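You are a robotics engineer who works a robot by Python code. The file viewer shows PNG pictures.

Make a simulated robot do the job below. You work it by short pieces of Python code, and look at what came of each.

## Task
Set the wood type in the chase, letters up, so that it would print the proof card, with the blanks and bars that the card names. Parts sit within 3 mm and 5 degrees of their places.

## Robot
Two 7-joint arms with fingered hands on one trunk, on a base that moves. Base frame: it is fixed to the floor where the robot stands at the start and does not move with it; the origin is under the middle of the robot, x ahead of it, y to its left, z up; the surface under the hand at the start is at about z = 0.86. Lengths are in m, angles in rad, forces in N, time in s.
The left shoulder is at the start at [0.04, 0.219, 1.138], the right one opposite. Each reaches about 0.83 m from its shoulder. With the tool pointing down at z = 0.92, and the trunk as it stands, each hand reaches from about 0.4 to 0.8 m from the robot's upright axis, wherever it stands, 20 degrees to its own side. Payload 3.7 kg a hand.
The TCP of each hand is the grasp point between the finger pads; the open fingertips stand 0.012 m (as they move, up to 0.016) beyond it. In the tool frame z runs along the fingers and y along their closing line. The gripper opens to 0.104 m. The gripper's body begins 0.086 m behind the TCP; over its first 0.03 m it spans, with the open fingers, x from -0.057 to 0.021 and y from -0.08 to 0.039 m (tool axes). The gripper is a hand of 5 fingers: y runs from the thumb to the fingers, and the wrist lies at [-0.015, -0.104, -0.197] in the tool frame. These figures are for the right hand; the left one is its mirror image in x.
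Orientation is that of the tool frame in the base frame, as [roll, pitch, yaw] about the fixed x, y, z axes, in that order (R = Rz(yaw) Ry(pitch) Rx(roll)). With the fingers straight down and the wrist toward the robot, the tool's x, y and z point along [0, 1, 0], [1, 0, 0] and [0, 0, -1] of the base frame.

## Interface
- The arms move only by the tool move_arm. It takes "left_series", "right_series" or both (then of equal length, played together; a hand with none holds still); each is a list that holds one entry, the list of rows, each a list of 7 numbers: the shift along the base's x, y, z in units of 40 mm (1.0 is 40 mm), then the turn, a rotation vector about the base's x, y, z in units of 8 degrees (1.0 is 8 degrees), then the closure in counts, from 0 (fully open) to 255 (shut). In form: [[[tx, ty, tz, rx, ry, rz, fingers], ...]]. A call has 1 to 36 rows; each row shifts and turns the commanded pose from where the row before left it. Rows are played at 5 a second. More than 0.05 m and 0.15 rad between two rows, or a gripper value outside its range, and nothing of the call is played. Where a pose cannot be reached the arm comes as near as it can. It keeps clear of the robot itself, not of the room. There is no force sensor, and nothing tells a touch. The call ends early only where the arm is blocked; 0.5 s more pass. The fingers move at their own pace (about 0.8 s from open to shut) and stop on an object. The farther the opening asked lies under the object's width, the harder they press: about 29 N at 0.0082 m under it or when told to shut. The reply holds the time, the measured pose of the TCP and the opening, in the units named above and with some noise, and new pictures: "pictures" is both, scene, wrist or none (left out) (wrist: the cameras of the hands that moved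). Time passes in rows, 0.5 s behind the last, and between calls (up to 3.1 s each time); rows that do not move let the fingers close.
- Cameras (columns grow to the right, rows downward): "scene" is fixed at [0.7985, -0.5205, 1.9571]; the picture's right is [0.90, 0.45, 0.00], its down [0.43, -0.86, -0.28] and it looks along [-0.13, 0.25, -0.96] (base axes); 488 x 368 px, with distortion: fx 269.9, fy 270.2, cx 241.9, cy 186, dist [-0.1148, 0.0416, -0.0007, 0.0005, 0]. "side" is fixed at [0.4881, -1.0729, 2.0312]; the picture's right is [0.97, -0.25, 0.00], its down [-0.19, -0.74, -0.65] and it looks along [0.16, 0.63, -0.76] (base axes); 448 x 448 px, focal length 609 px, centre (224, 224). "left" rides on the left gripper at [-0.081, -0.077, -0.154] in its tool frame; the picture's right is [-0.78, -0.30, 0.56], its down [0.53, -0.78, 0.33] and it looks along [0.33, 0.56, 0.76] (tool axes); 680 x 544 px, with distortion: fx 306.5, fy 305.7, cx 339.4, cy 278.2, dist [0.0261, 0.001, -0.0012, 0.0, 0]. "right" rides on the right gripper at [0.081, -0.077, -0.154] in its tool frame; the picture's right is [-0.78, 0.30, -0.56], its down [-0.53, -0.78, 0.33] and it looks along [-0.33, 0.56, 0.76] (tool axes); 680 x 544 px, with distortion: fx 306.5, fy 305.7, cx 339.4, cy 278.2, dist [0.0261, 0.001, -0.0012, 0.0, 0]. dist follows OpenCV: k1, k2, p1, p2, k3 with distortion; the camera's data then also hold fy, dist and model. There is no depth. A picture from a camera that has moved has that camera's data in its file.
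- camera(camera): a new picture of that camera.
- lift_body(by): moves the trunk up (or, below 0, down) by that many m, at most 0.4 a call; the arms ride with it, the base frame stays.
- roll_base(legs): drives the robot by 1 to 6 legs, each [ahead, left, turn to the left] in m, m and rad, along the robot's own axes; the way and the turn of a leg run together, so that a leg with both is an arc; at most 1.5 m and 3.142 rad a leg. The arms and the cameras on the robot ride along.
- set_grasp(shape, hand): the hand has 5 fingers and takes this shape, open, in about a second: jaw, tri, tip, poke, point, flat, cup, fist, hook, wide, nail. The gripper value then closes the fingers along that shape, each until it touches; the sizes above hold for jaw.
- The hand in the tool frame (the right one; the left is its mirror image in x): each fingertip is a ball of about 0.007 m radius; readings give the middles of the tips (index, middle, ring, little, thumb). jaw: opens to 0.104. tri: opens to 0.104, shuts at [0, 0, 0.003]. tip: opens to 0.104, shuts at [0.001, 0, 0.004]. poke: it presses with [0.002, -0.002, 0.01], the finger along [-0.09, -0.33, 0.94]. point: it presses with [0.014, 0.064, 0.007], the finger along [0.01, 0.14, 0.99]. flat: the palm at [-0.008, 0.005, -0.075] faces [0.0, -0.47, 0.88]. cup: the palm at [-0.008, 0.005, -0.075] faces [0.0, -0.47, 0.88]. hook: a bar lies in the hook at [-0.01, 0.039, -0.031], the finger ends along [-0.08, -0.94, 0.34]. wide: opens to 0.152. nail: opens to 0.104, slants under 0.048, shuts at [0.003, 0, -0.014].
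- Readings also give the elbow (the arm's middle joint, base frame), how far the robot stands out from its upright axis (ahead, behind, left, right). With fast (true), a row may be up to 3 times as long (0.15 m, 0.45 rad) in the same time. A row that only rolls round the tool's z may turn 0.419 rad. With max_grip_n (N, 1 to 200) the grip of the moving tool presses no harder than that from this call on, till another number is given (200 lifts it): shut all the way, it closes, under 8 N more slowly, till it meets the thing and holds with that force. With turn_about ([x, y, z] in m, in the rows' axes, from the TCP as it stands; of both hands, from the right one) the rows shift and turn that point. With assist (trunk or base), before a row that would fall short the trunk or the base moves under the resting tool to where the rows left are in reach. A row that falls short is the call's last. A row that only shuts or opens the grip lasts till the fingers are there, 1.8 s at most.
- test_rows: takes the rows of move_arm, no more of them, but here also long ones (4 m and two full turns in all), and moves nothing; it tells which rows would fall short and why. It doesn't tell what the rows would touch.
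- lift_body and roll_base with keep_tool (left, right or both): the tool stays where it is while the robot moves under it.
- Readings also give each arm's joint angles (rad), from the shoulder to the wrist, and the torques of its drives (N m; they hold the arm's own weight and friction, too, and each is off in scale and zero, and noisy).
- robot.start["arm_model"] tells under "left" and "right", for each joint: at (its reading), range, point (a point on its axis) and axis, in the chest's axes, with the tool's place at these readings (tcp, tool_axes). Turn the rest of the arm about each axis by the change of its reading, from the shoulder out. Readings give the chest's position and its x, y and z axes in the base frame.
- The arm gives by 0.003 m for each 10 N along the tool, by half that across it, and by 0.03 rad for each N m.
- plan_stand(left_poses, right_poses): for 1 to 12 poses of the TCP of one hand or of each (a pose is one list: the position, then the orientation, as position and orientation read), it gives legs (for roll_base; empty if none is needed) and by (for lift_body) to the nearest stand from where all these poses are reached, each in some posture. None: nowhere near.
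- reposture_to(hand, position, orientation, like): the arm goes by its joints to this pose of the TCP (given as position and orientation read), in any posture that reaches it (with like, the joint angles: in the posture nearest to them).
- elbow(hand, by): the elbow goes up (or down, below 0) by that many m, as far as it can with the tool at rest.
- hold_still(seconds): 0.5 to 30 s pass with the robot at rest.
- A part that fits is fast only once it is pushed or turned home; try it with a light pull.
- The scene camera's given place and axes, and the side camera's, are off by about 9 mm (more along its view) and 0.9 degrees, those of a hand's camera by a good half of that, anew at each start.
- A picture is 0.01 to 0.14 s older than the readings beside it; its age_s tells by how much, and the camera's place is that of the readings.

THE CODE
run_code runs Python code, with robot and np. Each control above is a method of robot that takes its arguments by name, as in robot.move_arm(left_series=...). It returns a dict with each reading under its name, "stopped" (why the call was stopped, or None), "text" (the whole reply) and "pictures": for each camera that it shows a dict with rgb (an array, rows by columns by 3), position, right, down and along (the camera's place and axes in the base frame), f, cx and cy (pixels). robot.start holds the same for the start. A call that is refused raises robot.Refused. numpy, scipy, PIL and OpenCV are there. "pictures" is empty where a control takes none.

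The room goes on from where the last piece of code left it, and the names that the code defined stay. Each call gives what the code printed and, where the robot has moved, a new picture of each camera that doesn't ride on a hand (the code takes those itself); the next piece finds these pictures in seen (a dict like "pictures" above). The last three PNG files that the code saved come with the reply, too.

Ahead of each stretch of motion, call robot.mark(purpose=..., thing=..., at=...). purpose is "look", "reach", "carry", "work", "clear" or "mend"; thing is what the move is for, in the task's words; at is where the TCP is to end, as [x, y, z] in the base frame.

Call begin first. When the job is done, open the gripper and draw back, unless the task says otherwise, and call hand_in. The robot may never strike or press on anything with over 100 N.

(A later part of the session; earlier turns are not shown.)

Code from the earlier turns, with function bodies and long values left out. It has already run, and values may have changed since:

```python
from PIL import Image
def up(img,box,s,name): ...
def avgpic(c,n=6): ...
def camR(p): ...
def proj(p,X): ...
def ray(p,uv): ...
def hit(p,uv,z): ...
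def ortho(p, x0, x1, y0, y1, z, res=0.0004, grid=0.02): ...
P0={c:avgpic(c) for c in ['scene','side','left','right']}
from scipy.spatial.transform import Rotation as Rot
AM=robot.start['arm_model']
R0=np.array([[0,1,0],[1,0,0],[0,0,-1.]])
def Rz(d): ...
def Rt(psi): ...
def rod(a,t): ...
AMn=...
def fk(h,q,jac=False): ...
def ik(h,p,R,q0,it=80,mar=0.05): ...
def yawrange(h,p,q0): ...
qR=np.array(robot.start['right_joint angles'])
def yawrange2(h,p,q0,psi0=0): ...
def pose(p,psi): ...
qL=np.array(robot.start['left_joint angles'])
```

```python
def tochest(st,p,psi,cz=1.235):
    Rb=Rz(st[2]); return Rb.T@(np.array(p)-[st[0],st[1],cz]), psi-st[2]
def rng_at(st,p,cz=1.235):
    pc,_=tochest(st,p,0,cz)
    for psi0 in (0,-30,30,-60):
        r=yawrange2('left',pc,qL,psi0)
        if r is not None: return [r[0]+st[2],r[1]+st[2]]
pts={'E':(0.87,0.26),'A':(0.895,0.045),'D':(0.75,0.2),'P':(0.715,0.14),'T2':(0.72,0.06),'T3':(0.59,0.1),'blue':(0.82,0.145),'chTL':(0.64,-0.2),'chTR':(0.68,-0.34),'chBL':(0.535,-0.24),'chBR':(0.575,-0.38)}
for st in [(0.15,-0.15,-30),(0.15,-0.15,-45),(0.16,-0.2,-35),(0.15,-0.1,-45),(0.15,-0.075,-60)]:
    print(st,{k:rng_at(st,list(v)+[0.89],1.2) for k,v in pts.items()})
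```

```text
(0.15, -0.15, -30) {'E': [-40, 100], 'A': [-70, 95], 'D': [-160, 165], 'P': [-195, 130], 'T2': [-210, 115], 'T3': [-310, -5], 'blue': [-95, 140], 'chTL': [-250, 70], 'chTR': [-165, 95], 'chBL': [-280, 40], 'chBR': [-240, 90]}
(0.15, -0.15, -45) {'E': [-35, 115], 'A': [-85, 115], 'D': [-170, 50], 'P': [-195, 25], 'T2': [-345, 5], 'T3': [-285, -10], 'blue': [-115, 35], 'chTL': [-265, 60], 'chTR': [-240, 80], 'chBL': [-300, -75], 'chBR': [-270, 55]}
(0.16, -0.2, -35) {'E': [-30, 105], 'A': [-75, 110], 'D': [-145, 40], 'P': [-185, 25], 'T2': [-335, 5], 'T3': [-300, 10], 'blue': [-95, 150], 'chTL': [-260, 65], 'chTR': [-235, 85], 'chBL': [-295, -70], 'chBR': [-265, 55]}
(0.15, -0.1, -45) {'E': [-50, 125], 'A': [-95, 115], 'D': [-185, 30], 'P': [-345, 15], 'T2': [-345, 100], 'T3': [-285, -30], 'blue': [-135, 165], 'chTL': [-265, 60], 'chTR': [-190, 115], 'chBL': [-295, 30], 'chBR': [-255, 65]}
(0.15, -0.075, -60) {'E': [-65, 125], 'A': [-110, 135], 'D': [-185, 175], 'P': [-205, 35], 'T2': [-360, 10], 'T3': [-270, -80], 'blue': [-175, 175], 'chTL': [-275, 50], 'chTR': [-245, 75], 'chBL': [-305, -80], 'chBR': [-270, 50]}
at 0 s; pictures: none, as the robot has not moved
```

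```python
def ik_best(h,p,R,q0,it=150):
    m=AMn[h]; lo=m['rg'][:,0]; hi=m['rg'][:,1]
    q,e=ik(h,p,R,q0,100,0.02)
    if e>2e-3: return q,e,-1
    def cost(q): 
        d=np.minimum(q-lo,hi-q); return np.sum(np.exp(-d/0.15))
    best=q;bc=cost(q)
    for s in (-1,1):
        qq=q.copy(); nprev=None
        for k in range(25):
            J=fk(h,qq,True)[2]; n=np.linalg.svd(J)[2][-1]
            if nprev is None: n=n*s
            elif n@nprev<0: n=-n
            nprev=n
            q2,e2=ik(h,p,R,qq+0.12*n,10,0.02)
            if e2>1e-3: break
            qq=q2
            el=fk(h,qq,True)[3][3]
            if el[1]<0.17 and el[0]<0.2: break
            c=cost(qq)
            if c<bc: bc=c;best=qq
    d=np.minimum(best-lo,hi-best)
    return best,e,d
def evalpose(st,p,psi,cz):
    pc,ps=tochest(st,p,psi,cz)
    q=qL.copy(); p0=fk('left',q)[0]
    n=int(max(6,abs(ps)/25))
    for t in np.linspace(0,1,n+1)[1:]:
        q,e,d=ik_best('left',p0+(pc-p0)*t,Rt(ps*t),q) if t==1 or int(t*n)%2==0 else (*ik('left',p0+(pc-p0)*t,Rt(ps*t),q),0)
    if e>2e-3: return 'X%.3f'%e
    return '%.2f(j%d,ez%.2f)'%(d.min(),d.argmin()+1,fk('left',q,True)[3][3][2]+cz)
need={'E':(0.87,0.26,-8),'O':(0.88,0.21,-10),'A90':(0.895,0.045,90),'A-90':(0.895,0.045,-90),'D':(0.75,0.2,-170),'D100':(0.75,0.2,100),'P':(0.715,0.14,-180),'P90':(0.715,0.14,90),'W':(0.82,0.08,32),'T3':(0.59,0.1,-88),'N':(0.59,0.17,-12),'br':(0.63,0.07,9),'blue':(0.82,0.145,-81),'TL':(0.64,-0.2,17),'TR':(0.68,-0.34,17),'BL':(0.535,-0.24,17),'BR':(0.575,-0.38,17),'Apl':(0.555,-0.32,-73),'Apl107':(0.555,-0.32,107),'bluepl':(0.635,-0.38,-73)}
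import time
for st in [(0.15,-0.15,-30),(0.15,-0.1,-30),(0.15,-0.1,-45),(0.15,-0.1,-15)]:
    t0=time.time();print(st,{k:evalpose(st,[v[0],v[1],0.89],v[2],1.22) for k,v in need.items()},time.time()-t0)
```

```text
(0.15, -0.15, -30) {'E': '0.91(j4,ez1.13)', 'O': '1.00(j4,ez1.14)', 'A90': '0.35(j4,ez1.16)', 'A-90': 'X0.033', 'D': 'X0.005', 'D100': '0.35(j6,ez1.20)', 'P': '0.18(j7,ez1.20)', 'P90': '0.31(j6,ez1.20)', 'W': '0.77(j6,ez1.18)', 'T3': '0.59(j4,ez1.23)', 'N': '0.27(j4,ez1.33)', 'br': '0.15(j4,ez1.24)', 'blue': '0.64(j6,ez1.14)', 'TL': '0.43(j6,ez1.21)', 'TR': '0.50(j6,ez1.20)', 'BL': '0.30(j6,ez1.22)', 'BR': '0.41(j6,ez1.21)', 'Apl': '0.52(j4,ez1.10)', 'Apl107': 'X0.052', 'bluepl': '0.94(j2,ez1.10)'} 12.756526708602905
(0.15, -0.1, -30) {'E': '1.08(j4,ez1.14)', 'O': '1.12(j4,ez1.14)', 'A90': 'X0.003', 'A-90': 'X0.025', 'D': '0.11(j7,ez1.18)', 'D100': '0.33(j6,ez1.21)', 'P': '0.27(j6,ez1.20)', 'P90': '0.29(j6,ez1.21)', 'W': '0.71(j6,ez1.18)', 'T3': '0.50(j4,ez1.23)', 'N': '0.16(j4,ez1.31)', 'br': '0.13(j4,ez1.20)', 'blue': '0.72(j6,ez1.13)', 'TL': '0.44(j6,ez1.21)', 'TR': '0.49(j6,ez1.18)', 'BL': '0.35(j6,ez1.22)', 'BR': '0.30(j2,ez1.19)', 'Apl': '0.66(j4,ez1.11)', 'Apl107': 'X0.030', 'bluepl': '0.78(j2,ez1.12)'} 12.883838415145874
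(0.15, -0.1, -45) {'E': '0.76(j2,ez1.24)', 'O': '0.80(j2,ez1.24)', 'A90': '0.41(j6,ez1.19)', 'A-90': '0.40(j4,ez1.14)', 'D': '0.16(j7,ez1.19)', 'D100': '0.36(j7,ez1.27)', 'P': '0.28(j6,ez1.20)', 'P90': '0.28(j7,ez1.25)', 'W': '0.72(j4,ez1.22)', 'T3': '0.37(j2,ez1.26)', 'N': '0.16(j4,ez1.36)', 'br': '0.02(j4,ez1.29)', 'blue': '0.29(j5,ez1.21)', 'TL': '0.35(j6,ez1.21)', 'TR': '0.48(j6,ez1.21)', 'BL': '0.20(j7,ez1.21)', 'BR': '0.41(j6,ez1.22)', 'Apl': '0.43(j4,ez1.12)', 'Apl107': 'X0.069', 'bluepl': '0.83(j4,ez1.11)'} 12.586451530456543
(0.15, -0.1, -15) {'E': '0.82(j4,ez1.14)', 'O': '0.84(j4,ez1.13)', 'A90': 'X0.054', 'A-90': 'X0.065', 'D': 'X0.030', 'D100': '0.37(j6,ez1.21)', 'P': '0.14(j7,ez1.18)', 'P90': '0.35(j6,ez1.21)', 'W': '0.73(j6,ez1.16)', 'T3': '0.64(j4,ez1.15)', 'N': '0.25(j4,ez1.23)', 'br': '0.30(j4,ez1.16)', 'blue': '0.32(j4,ez1.14)', 'TL': '0.49(j6,ez1.20)', 'TR': '0.11(j2,ez1.13)', 'BL': '0.35(j2,ez1.21)', 'BR': 'X0.003', 'Apl': '0.63(j2,ez1.11)', 'Apl107': 'X0.060', 'bluepl': '0.40(j2,ez1.13)'} 11.958013534545898
at 0 s; pictures: none, as the robot has not moved
```

```python
def rpy2R(o): return Rot.from_euler('xyz',o).as_matrix()
VIEWS=[]
def snap(tag,n=4,cam='left'):
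    rs=[robot.camera(camera=cam) for i in range(n)]
    ps=[r['pictures'][cam] for r in rs]
    p=dict(ps[-1]); p['rgb']=np.mean([q['rgb'].astype(float) for q in ps],0).round().astype(np.uint8)
    for k in ['position','right','down','along']: p[k]=np.mean([q[k] for q in ps],0)
    p['tag']=tag; p['keys']=list(rs[-1].keys()); p['all']=np.array([np.r_[q['position'],q['along']] for q in ps])
    p['r']=rs[-1]
    VIEWS.append(p); return p
v=snap('start',8); print(v['keys'],v['r']['text']); print(v['all'])
P0['right']=avgpic('right',8)
robot.mark(purpose='reach',thing='the wood type in the tray',at=[0.65,-0.21,1.14])
r=robot.lift_body(by=0.08); print(r['stopped'],r['left_position'],r['chest position'])
v=snap('lifted',6); PR1=avgpic('right',6)
th=np.radians(-35); V=np.array([[np.sin(th)/th,-(1-np.cos(th))/th],[(1-np.cos(th))/th,np.sin(th)/th]])
tw=np.linalg.solve(V,[0.15,-0.14]); print(tw)
r=robot.roll_base(legs=[[float(tw[0]),float(tw[1]),float(th)]]); print(r['text'])
v=snap('rolled',6); Image.fromarray(v['rgb']).save('a.png')
r=robot.set_grasp(shape='tip',hand='left'); print(r['text'])
v=snap('tip',6); Image.fromarray(v['rgb']).save('b.png')
```

```text
['stopped', 'text', 'taken', 'pictures'] taken
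[[ 0.3721  0.1534  1.2101  0.5545  0.3343 -0.7621]
 [ 0.3721  0.1534  1.2101  0.5545  0.3343 -0.7621]
 [ 0.3721  0.1534  1.2101  0.5545  0.3343 -0.7621]
 [ 0.3721  0.1534  1.2101  0.5545  0.3343 -0.7621]
 [ 0.3721  0.1534  1.2101  0.5545  0.3343 -0.7621]
 [ 0.3721  0.1534  1.2101  0.5545  0.3343 -0.7621]
 [ 0.3721  0.1534  1.2101  0.5545  0.3343 -0.7621]
 [ 0.3721  0.1534  1.2101  0.5545  0.3343 -0.7621]]
None [0.4513, 0.2345, 1.137] [0.0028, -0.0005, 1.2241]
[ 0.18806684 -0.0898043 ]
t: 4.3
left_position: [0.6551, -0.2069, 1.1378]
left_orientation: [-3.138, 0.0, 0.965]
left_gripper_width: 0.1037
left_shape: jaw
left_fingertips: [[-0.0057, 0.0581, 0.0026], [0.011, 0.059, 0.0042], [0.0272, 0.0592, 0.0009], [0.0431, 0.0574, -0.0181], [0.0004, -0.0589, 0.002]]
left_joint angles: [1.216, 0.913, -0.696, 2.152, 1.1, -1.847, 0.913]
left_joint torques: [8.28, 2.7, 4.32, 0.23, -0.66, 0.31, -0.05]
left_elbow: [0.6097, 0.1057, 1.161]
right_position: [0.3808, -0.5545, 1.2263]
right_orientation: [-3.139, 0.0, 0.966]
right_gripper_width: 0.1037
right_shape: jaw
right_fingertips: [[0.0057, 0.0587, 0.0033], [-0.011, 0.0588, 0.0041], [-0.0288, 0.0588, 0.0008], [-0.0434, 0.0566, -0.0188], [0.0005, -0.0597, 0.0024]]
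right_joint angles: [1.593, 0.845, -0.817, 2.087, -1.812, 1.981, -2.105]
right_joint torques: [13.17, 0.11, 5.44, -1.45, -0.48, -0.35, 0.01]
right_elbow: [0.1128, -0.6582, 1.2352]
trunk travel left (down, up): [-0.455, 0.016]
robot x, y, heading: [0.1531, -0.1389, -0.606]
stands out: [0.528, 0.301, 0.54, 0.523]
chest position: [0.1533, -0.1436, 1.2254]
chest axes: [[0.822, -0.5694, -0.0027], [0.5694, 0.822, 0.0001], [0.0021, -0.0016, 1.0]]
t: 5.2
left_position: [0.655, -0.2062, 1.1392]
left_orientation: [-3.14, 0.0, 0.965]
left_gripper_width: 0.0988
left_shape: tip
left_fingertips: [[-0.0003, 0.058, 0.0026], [0.0094, -0.0044, -0.0418], [0.0246, -0.0079, -0.0514], [0.0359, -0.0089, -0.0563], [0.0004, -0.0589, 0.002]]
left_joint angles: [1.216, 0.913, -0.696, 2.152, 1.1, -1.847, 0.913]
left_joint torques: [8.44, 1.99, 4.16, -0.37, -0.74, 0.38, -0.11]
left_elbow: [0.6097, 0.1057, 1.161]
right_position: [0.3805, -0.554, 1.2267]
right_orientation: [-3.141, 0.0, 0.966]
right_gripper_width: 0.1037
right_shape: jaw
right_fingertips: [[0.0057, 0.0587, 0.0033], [-0.011, 0.0588, 0.0041], [-0.0288, 0.0588, 0.0008], [-0.0434, 0.0566, -0.0188], [0.0005, -0.0597, 0.0024]]
right_joint angles: [1.593, 0.845, -0.817, 2.086, -1.813, 1.981, -2.105]
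right_joint torques: [12.58, -0.47, 5.17, -1.45, -0.63, -0.51, -0.04]
right_elbow: [0.1128, -0.6582, 1.2352]
trunk travel left (down, up): [-0.455, 0.016]
robot x, y, heading: [0.153, -0.1389, -0.606]
stands out: [0.518, 0.302, 0.54, 0.523]
chest position: [0.1531, -0.1438, 1.2248]
chest axes: [[0.8221, -0.5693, -0.0021], [0.5693, 0.8221, -0.0001], [0.0018, -0.0011, 1.0]]
at 5 s; pictures: scene, side, a.png, b.png
```

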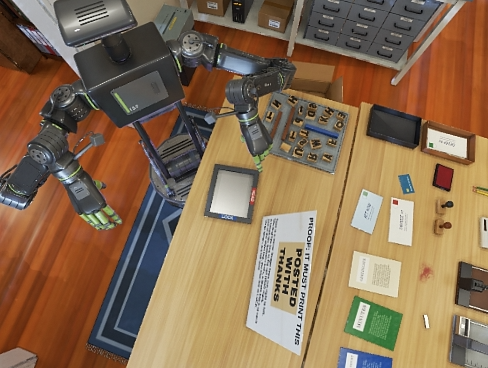

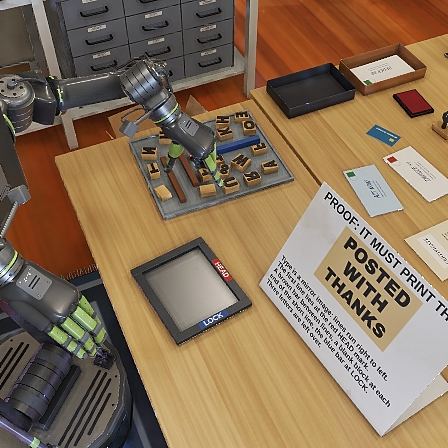

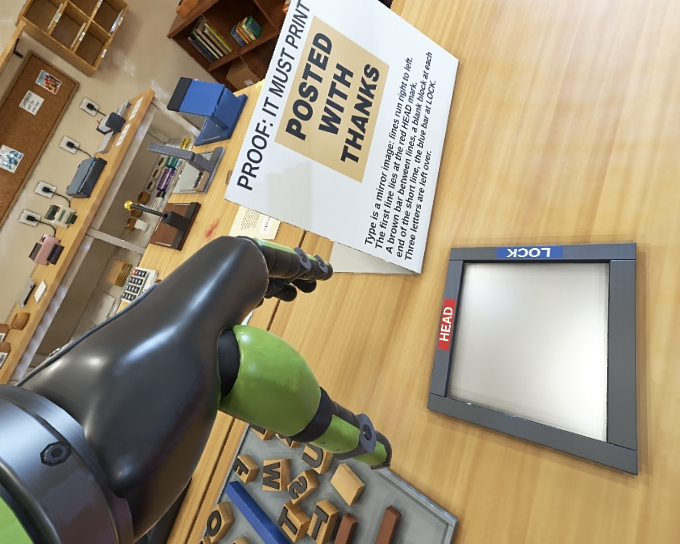

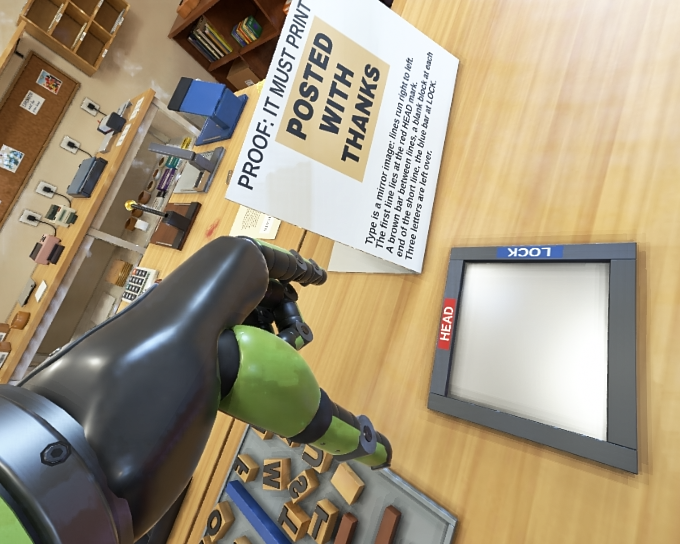

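```python
for v in VIEWS: print(v['tag'],v['position'],v['right'],v['down'],v['along'])
Cp=np.array([-0.081,-0.077,-0.154])
for v,rr in ((VIEWS[0],robot.start),(VIEWS[3],r)):
    R=rpy2R(rr['left_orientation']); print(R.T@(v['position']-rr['left_position']), camR(v)@R)
print(np.abs(VIEWS[2]['rgb'].astype(float)-VIEWS[3]['rgb'])[230:480,420:650].mean())
a=robot.camera(camera='left')['pictures']['left']['rgb'];b=robot.camera(camera='left')['pictures']['left']['rgb'];print(np.abs(a.astype(float)-b).mean())
up(VIEWS[3]['rgb'],(410,230,650,485),5,'a.png')
up(VIEWS[3]['rgb'],(180,400,480,544),5,'b.png')
Image.fromarray(VIEWS[1]['rgb']).save('c.png')
```

```text
start [0.3721 0.1534 1.2101] [-0.2968 -0.7761 -0.5564] [-0.7775  0.5347 -0.3311] [ 0.5545  0.3343 -0.7621]
lifted [0.3744 0.1532 1.2906] [-0.2987 -0.776  -0.5556] [-0.777   0.5357 -0.3305] [ 0.5541  0.333  -0.763 ]
rolled [ 0.5453 -0.2293  1.2918] [-0.6864 -0.468  -0.5566] [-0.3342  0.8828 -0.3301] [ 0.6459 -0.0405 -0.7624]
tip [ 0.5442 -0.2282  1.2912] [-0.6848 -0.4698 -0.557 ] [-0.3349  0.8818 -0.332 ] [ 0.6472 -0.0408 -0.7612]
[-0.08041383 -0.07827749 -0.15149519] [[-0.77578092 -0.29529351  0.55764299]
 [ 0.53441065 -0.77737097  0.33181264]
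 [ 0.33551335  0.55542427  0.76087757]]
[-0.08117647 -0.07879783 -0.1518747 ] [[-0.77615999 -0.294542    0.55751295]
 [ 0.53419619 -0.77690354  0.33324963]
 [ 0.33497777  0.55647632  0.76034466]]
5.721455072463768
6.57038368656286
at 5 s; pictures: a.png, b.png, c.png
```

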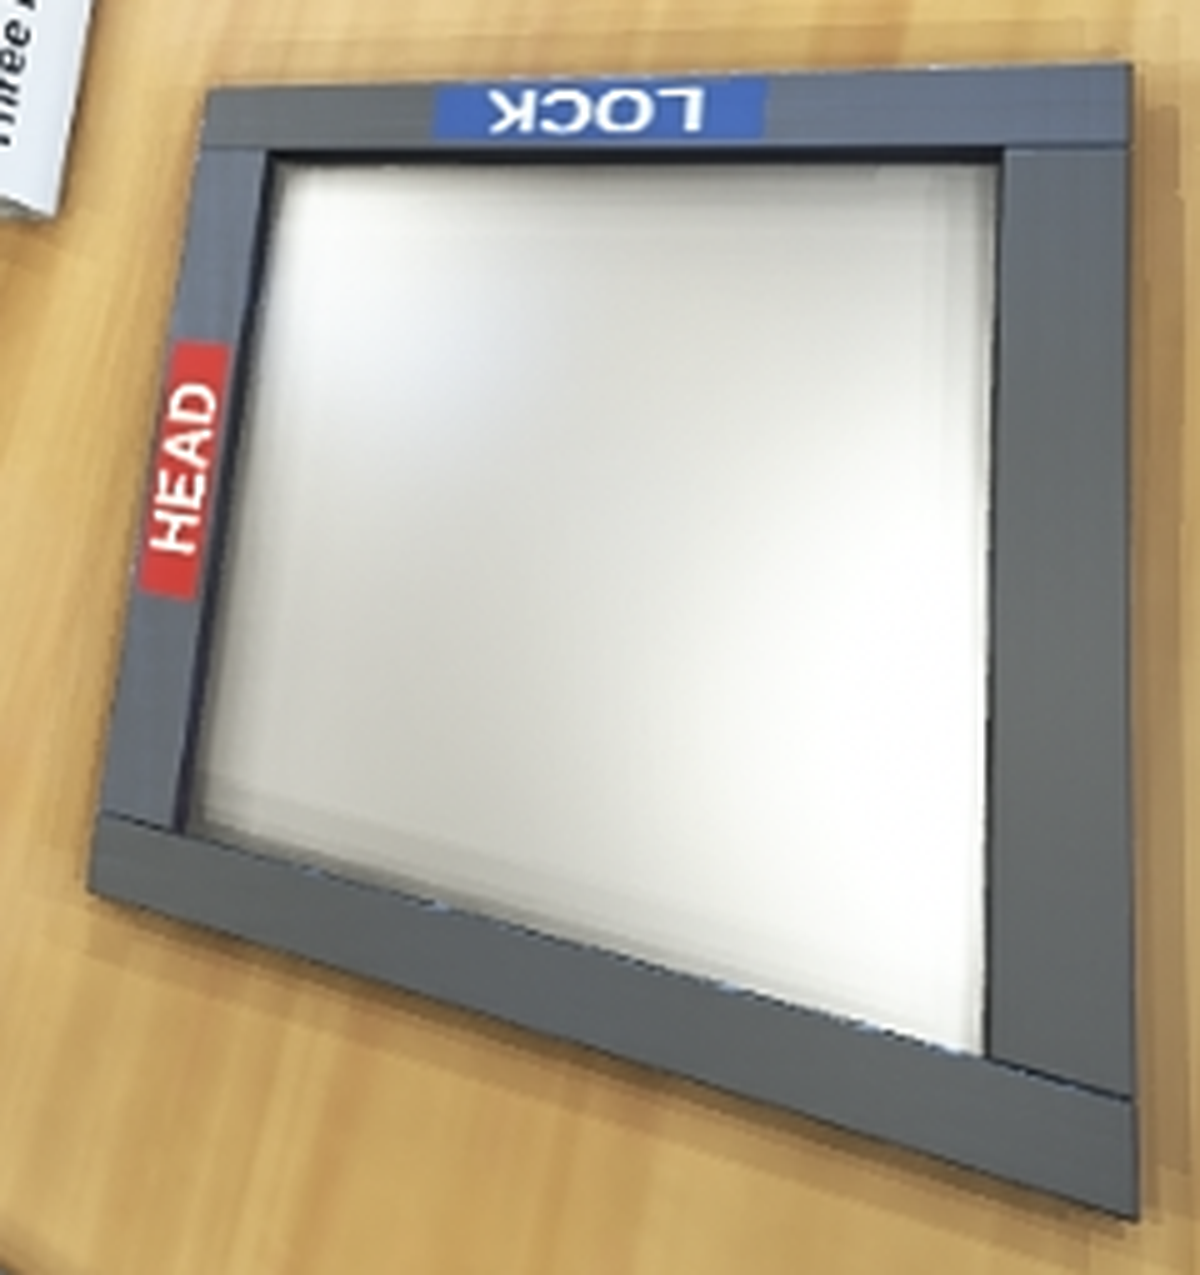

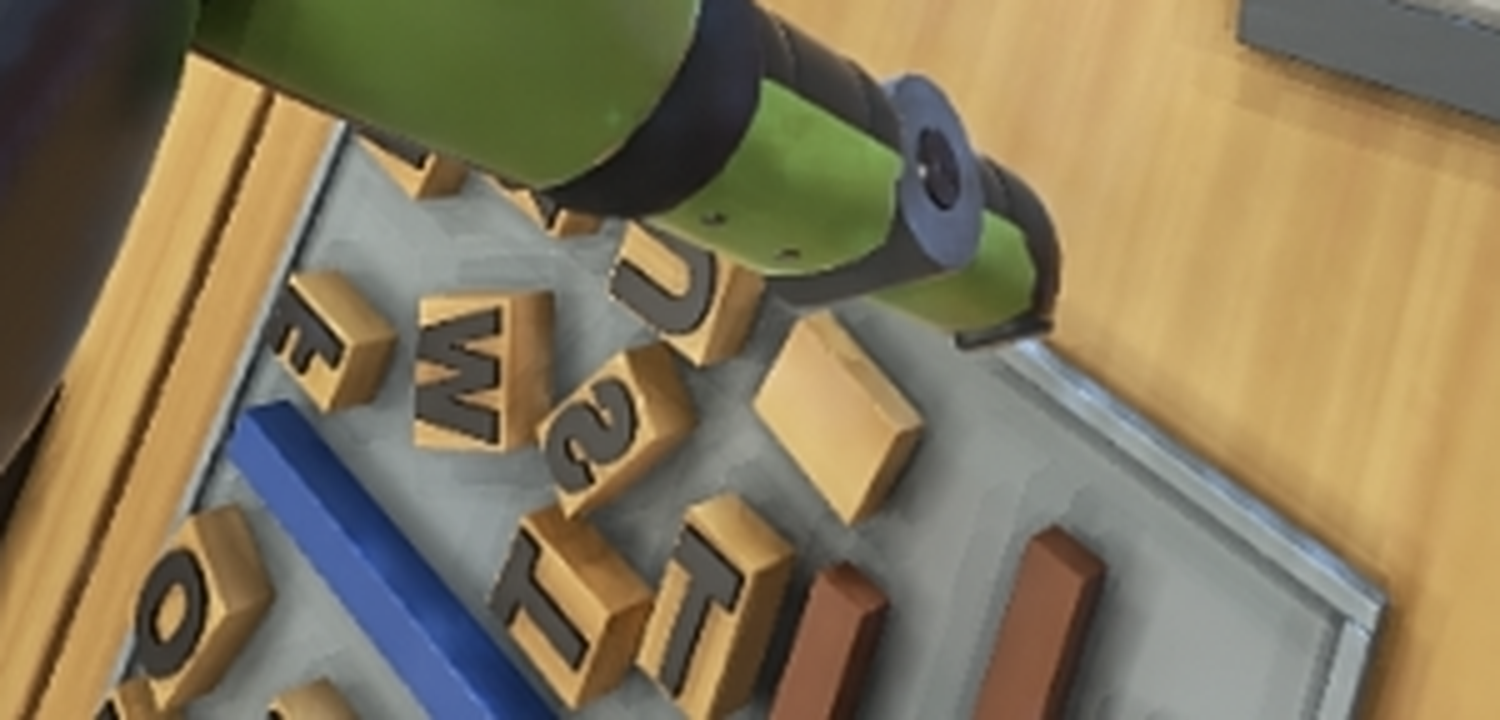

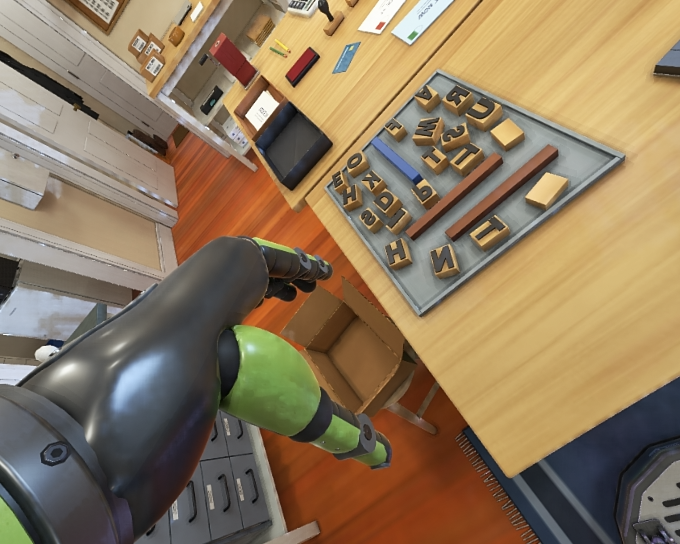

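```python
def zc(box,s,pts): return np.array(pts,float)/s+np.array(box[:2])-0.5
def tri(obs):
    A=np.zeros((3,3));b=np.zeros(3)
    for p,uv in obs:
        d=ray(p,uv)[0];M=np.eye(3)-np.outer(d,d);A+=M;b+=M@p['position']
    X=np.linalg.solve(A,b); return X,[np.round(proj(p,X)-uv,1) for p,uv in obs]
v0,v1,v3=VIEWS[0],VIEWS[1],VIEWS[3]
# common: blank1 top corners, tray corner, bar ends
z0=lambda p: zc((290,20),4,p); z3=lambda p: zc((180,400),5,p)
for name,a,b in [('blank top a',(843,218),(822,312)),('blank top b',(757,290),(753,405)),('blank top c',(820,343),(850,524)),('blank top d',(908,275),(920,428)),('tray corner',(1385,345),(1385,595)),('bar2 end',(1063,335),(1103,568)),('bar1 end',(808,392),(888,603))]:
    print(name,tri([(v0,z0(a)),(v3,z3(b))]))
z3c=lambda p: zc((410,230),5,p)
for z in (0.87,0.875):
    o=hit(v3,z3c([(210,88),(1130,63),(1137,1218),(88,888)]),z); i=hit(v3,z3c([(268,150),(1003,147),(990,1058),(174,830)]),z)
    print(z,o,np.linalg.norm(o-np.roll(o,1,0),axis=1),i,np.linalg.norm(i-np.roll(i,1,0),axis=1))
up(v0['rgb'],(400,90,590,280),7,'a.png')
```

```text
blank top a (array([ 0.73864444, -0.01687051,  0.87009963]), [array([3.1, 1.3]), array([-3. , -0.1])])
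blank top b (array([0.74134357, 0.01397313, 0.87036141]), [array([0.8, 0.4]), array([-0.8, -0. ])])
blank top c (array([0.70181938, 0.01469253, 0.87179018]), [array([1.3, 0.6]), array([-1.4, -0.1])])
blank top d (array([ 0.69967308, -0.01455573,  0.87053661]), [array([3.6, 1.4]), array([-3.4, -0.2])])
tray corner (array([ 0.59212104, -0.06392476,  0.86034189]), [array([2.5, 0.5]), array([-2. , -0.5])])
bar2 end (array([ 0.64527022, -0.02430362,  0.87011761]), [array([3.8, 1.2]), array([-3.4, -0.5])])
bar1 end (array([0.6876504 , 0.02473963, 0.86862552]), [array([3.5, 1.5]), array([-3.6, -0.2])])
0.87 [[ 0.73955622 -0.36451364  0.87      ]
 [ 0.55761507 -0.42537782  0.87      ]
 [ 0.48671313 -0.21031553  0.87      ]
 [ 0.66823822 -0.15044573  0.87      ]] [0.22563538 0.19185158 0.22644839 0.19114327] [[ 0.71548214 -0.35178227  0.87      ]
 [ 0.56998069 -0.40081038  0.87      ]
 [ 0.5109835  -0.22291499  0.87      ]
 [ 0.65614135 -0.17504522  0.87      ]] [0.18643313 0.15353966 0.18742315 0.15284737]
0.875 [[ 0.73723718 -0.36289548  0.875     ]
 [ 0.55745582 -0.42303715  0.875     ]
 [ 0.48739555 -0.21052784  0.875     ]
 [ 0.66676579 -0.15136874  0.875     ]] [0.2229569  0.18957414 0.22376025 0.18887424] [[ 0.71344887 -0.35031524  0.875     ]
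 [ 0.56967465 -0.39876134  0.875     ]
 [ 0.51137781 -0.22297773  0.875     ]
 [ 0.65481251 -0.17567621  0.875     ]] [0.18422002 0.15171701 0.18519828 0.15103294]
at 5 s; pictures: a.png
```

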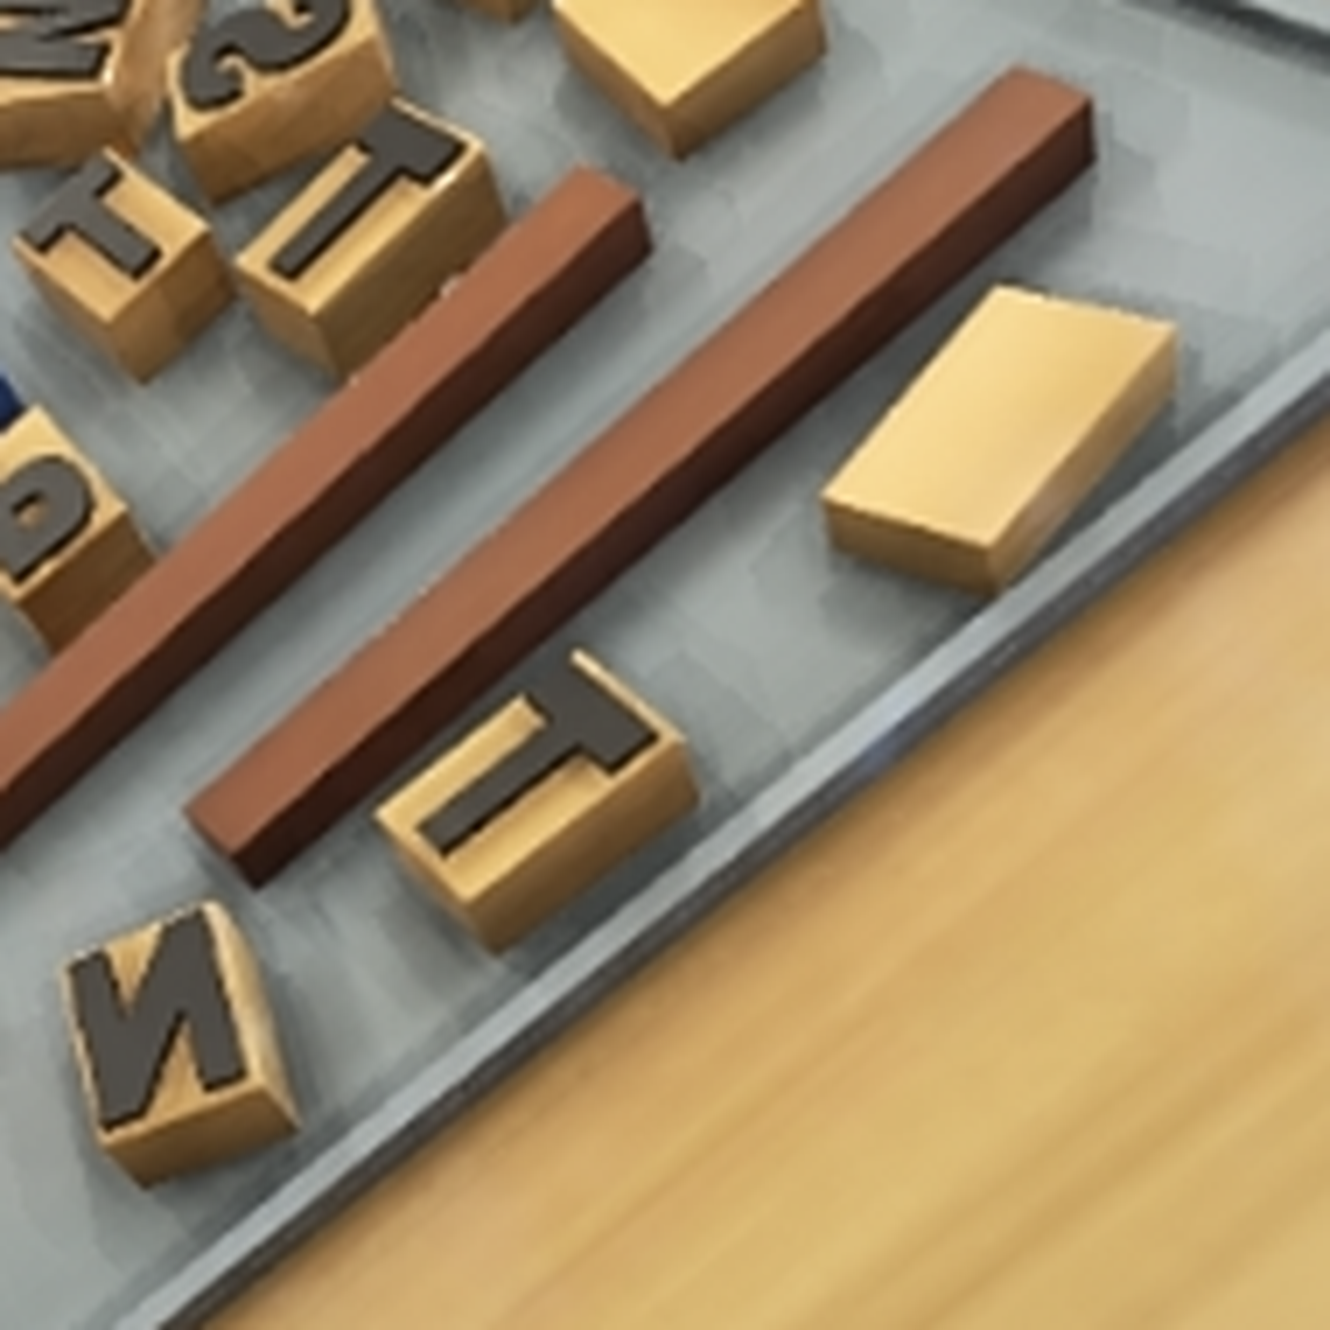

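```python
LAST=r
def meas(rr=None):
    rr=rr or LAST
    R=rpy2R(rr['left_orientation']); return np.array(rr['left_position']),R
def psi_of(R): return np.degrees(np.arctan2(R[1,1],R[0,1]))
CMD=dict(p=np.array([0.655,-0.2065,1.1385]),psi=np.degrees(0.965)-90,g=0)
def prof(t,a=0.3):
    # smooth trapezoid 0..1
    t=np.clip(t,0,1); v=1/(1-a)
    f=lambda u: v*(u/2-a/(2*np.pi)*np.sin(np.pi*u/a))
    return np.where(t<a,f(t),np.where(t>1-a,1-f(1-t),v*(t-a/2)))
def nrows(d,dpsi=0,v=0.046,w=8.2,a=0.3,mn=2):
    return int(max(mn,np.ceil(max(np.linalg.norm(d)/v,abs(dpsi)/w)/(1-a))))
def mkrows(segs,g=None,gspan=None):
    # segs: (delta[4], start, n)
    N=int(max(s+n for d,s,n in segs)); k=np.arange(N+1)
    X=sum(np.outer(prof((k-s)/n),d) for d,s,n in segs)
    D=np.diff(X,axis=0); g0=CMD['g']; g=g0 if g is None else g
    gs=gspan or (0,N)
    G=g0+(g-g0)*np.clip((k[1:]-gs[0])/max(1e-6,gs[1]-gs[0]),0,1)
    return [[*(map(float,d[:3]/0.04)),0.,0.,float(d[3]/8),float(round(gg,1))] for d,gg in zip(D,G)]
LOG=[]
def play(rows,**kw):
    global LAST
    A=np.array(rows)
    assert np.linalg.norm(A[:,:3],axis=1).max()*0.04<0.0499 and np.radians(np.linalg.norm(A[:,3:6],axis=1).max()*8)<0.1499,A
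    for i in range(0,len(rows),36):
        rr=robot.move_arm(left_series=[rows[i:i+36]],**kw); LAST=rr
        B=A[i:i+36]; CMD['p']=CMD['p']+B[:,:3].sum(0)*0.04; CMD['psi']+=B[:,5].sum()*8; CMD['g']=B[-1,6]
        p,R=meas(); e=Rot.from_matrix(R@Rt(CMD['psi']).T).as_rotvec(degrees=True)
        LOG.append((CMD['p'].copy(),CMD['psi'],CMD['g'],rr))
        print('t',rr['t'],'cmd',CMD['p'].round(4),round(CMD['psi'],1),'err mm',((p-CMD['p'])*1000).round(1),'rot',e.round(2),'w',rr['left_gripper_width'],'STOP '+str(rr['stopped']) if rr['stopped'] else '')
        if rr['stopped']: print(rr['text']); raise RuntimeError('stopped')
    return rr
def delta(p,psi=None): return np.r_[np.array(p)-CMD['p'],0 if psi is None else psi-CMD['psi']]
def goto(p,psi=None,g=None,v=0.046,mn=2,**kw):
    d=delta(p,psi); return play(mkrows([(d,0,nrows(d[:3],d[3],v=v,mn=mn))],g),**kw)
def snap(tag,n=4):
    ps=[robot.camera(camera='left')['pictures']['left'] for i in range(n)]
    p=dict(ps[-1]); p['rgb']=np.mean([q['rgb'].astype(float) for q in ps],0).round().astype(np.uint8)
    p['tag']=tag; p['tcp']=meas(); p['tips']=np.array(LAST['left_fingertips']); p['cmd']=(CMD['p'].copy(),CMD['psi']); p['q']=np.array(LAST['left_joint angles'])
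    VIEWS.append(p); return p
VIEWS[0]['tcp']=meas(robot.start); VIEWS[3]['tcp']=meas(r)
VIEWS[1]['tcp']=(np.array([0.4513,0.2345,1.137]),VIEWS[0]['tcp'][1]); VIEWS[2]['tcp']=(np.array([0.6551,-0.2069,1.1378]),rpy2R([-3.138,0,0.965]))
for i in range(3): VIEWS[i]['tips']=np.array(robot.start['left_fingertips'])
VIEWS[3]['tips']=np.array(r['left_fingertips'])
d=delta([0.825,0.145,0.97],-81)
rows=mkrows([(d,0,nrows(d[:3],d[3]))],178)
t=robot.test_rows(left_series=[rows]); print(t['text'])
robot.mark(purpose='reach',thing='blue bar',at=[0.825,0.145,0.875])
goto([0.74,-0.02,1.03],-55,g=100); v=snap('way1'); Image.fromarray(v['rgb']).save('a.png'); print(LAST['left_fingertips'])
goto([0.825,0.145,0.97],-81,g=178); v=snap('hoverblue'); Image.fromarray(v['rgb']).save('b.png'); print(LAST['text'])
```

```text
every row is in reach
left fingertips at the last pose, as now bent (base frame): [[0.833, 0.088, 0.966], [0.832, 0.151, 1.011], [0.847, 0.158, 1.02], [0.858, 0.16, 1.025], [0.815, 0.204, 0.967]]
t 7.9 cmd [ 0.74 -0.02  1.03] -55.0 err mm [-1.  -0.5  2.4] rot [ 0.05 -0.11  0.18] w 0.0623 
[[0.0008, 0.0393, 0.0035], [0.0088, -0.0041, -0.047], [0.0251, -0.0069, -0.0551], [0.0363, -0.0084, -0.0624], [0.0002, -0.0387, 0.0036]]
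t 9.9 cmd [0.825 0.145 0.97 ] -81.0 err mm [0.8 2.6 0.6] rot [-0.1   0.04  0.11] w 0.0297 
t: 9.9
left_position: [0.8258, 0.1476, 0.9706]
left_orientation: [3.14, 0.001, 0.159]
left_gripper_width: 0.0297
left_shape: tip
left_fingertips: [[0.0005, 0.0221, 0.0039], [0.0088, -0.0041, -0.047], [0.0251, -0.0069, -0.0551], [0.0372, -0.0071, -0.0613], [-0.0005, -0.0242, 0.0026]]
left_joint angles: [0.785, 1.428, -0.799, 0.897, 2.142, -1.398, -1.456]
left_joint torques: [5.51, 10.34, 4.57, 0.25, 0.53, 0.01, -0.11]
left_elbow: [0.5287, 0.2405, 1.1835]
right_position: [0.3807, -0.5534, 1.2267]
right_orientation: [-3.141, 0.002, 0.966]
right_gripper_width: 0.1037
right_shape: jaw
right_fingertips: [[0.0057, 0.0587, 0.0033], [-0.011, 0.0588, 0.0041], [-0.0288, 0.0588, 0.0008], [-0.0434, 0.0566, -0.0188], [0.0005, -0.0597, 0.0024]]
right_joint angles: [1.595, 0.845, -0.815, 2.082, -1.812, 1.981, -2.108]
right_joint torques: [12.92, -0.85, 4.78, -1.83, -0.66, -0.47, -0.02]
right_elbow: [0.1093, -0.6559, 1.235]
left joints allow a turn about the tool's z of: [0.524, -1.047]
trunk travel left (down, up): [-0.455, 0.016]
robot x, y, heading: [0.153, -0.1389, -0.606]
stands out: [0.5, 0.303, 0.769, 0.522]
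chest position: [0.1539, -0.1413, 1.2226]
chest axes: [[0.8221, -0.5694, -0.0014], [0.5694, 0.8221, -0.0012], [0.0018, 0.0002, 1.0]]
at 10 s; pictures: scene, side, a.png, b.png
```

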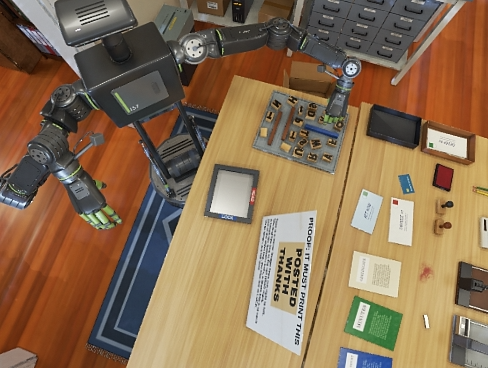

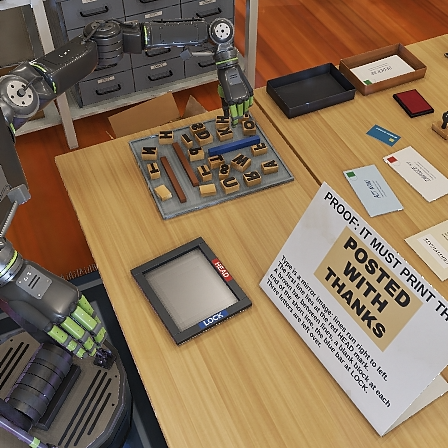

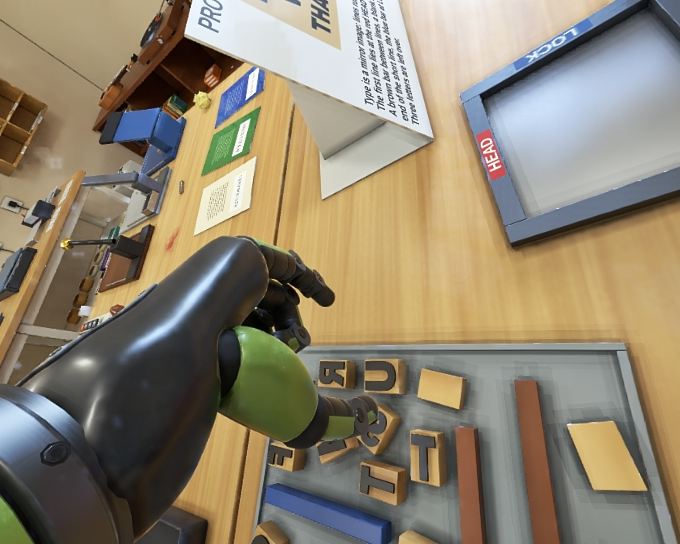

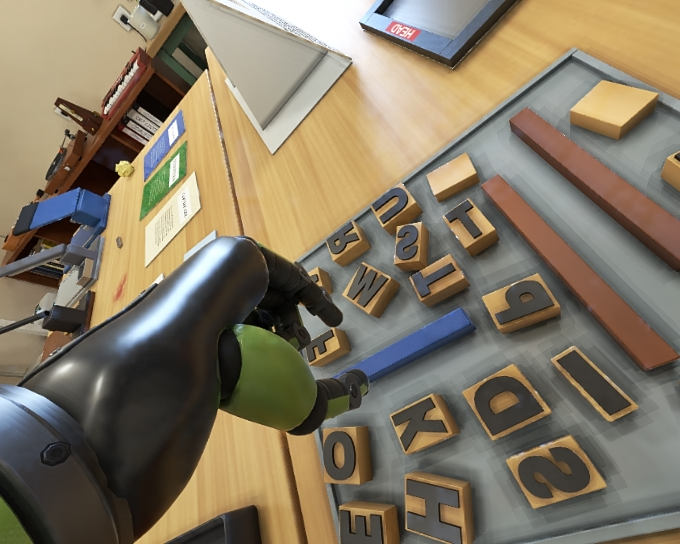

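```python
v4,v5=VIEWS[4],VIEWS[5]
up(v4['rgb'],(400,330,660,510),5,'a.png')
up(v5['rgb'],(420,30,680,250),5,'b.png')
up(v4['rgb'],(440,0,680,260),5,'c.png')
```

```text
at 10 s; pictures: a.png, b.png, c.png
```

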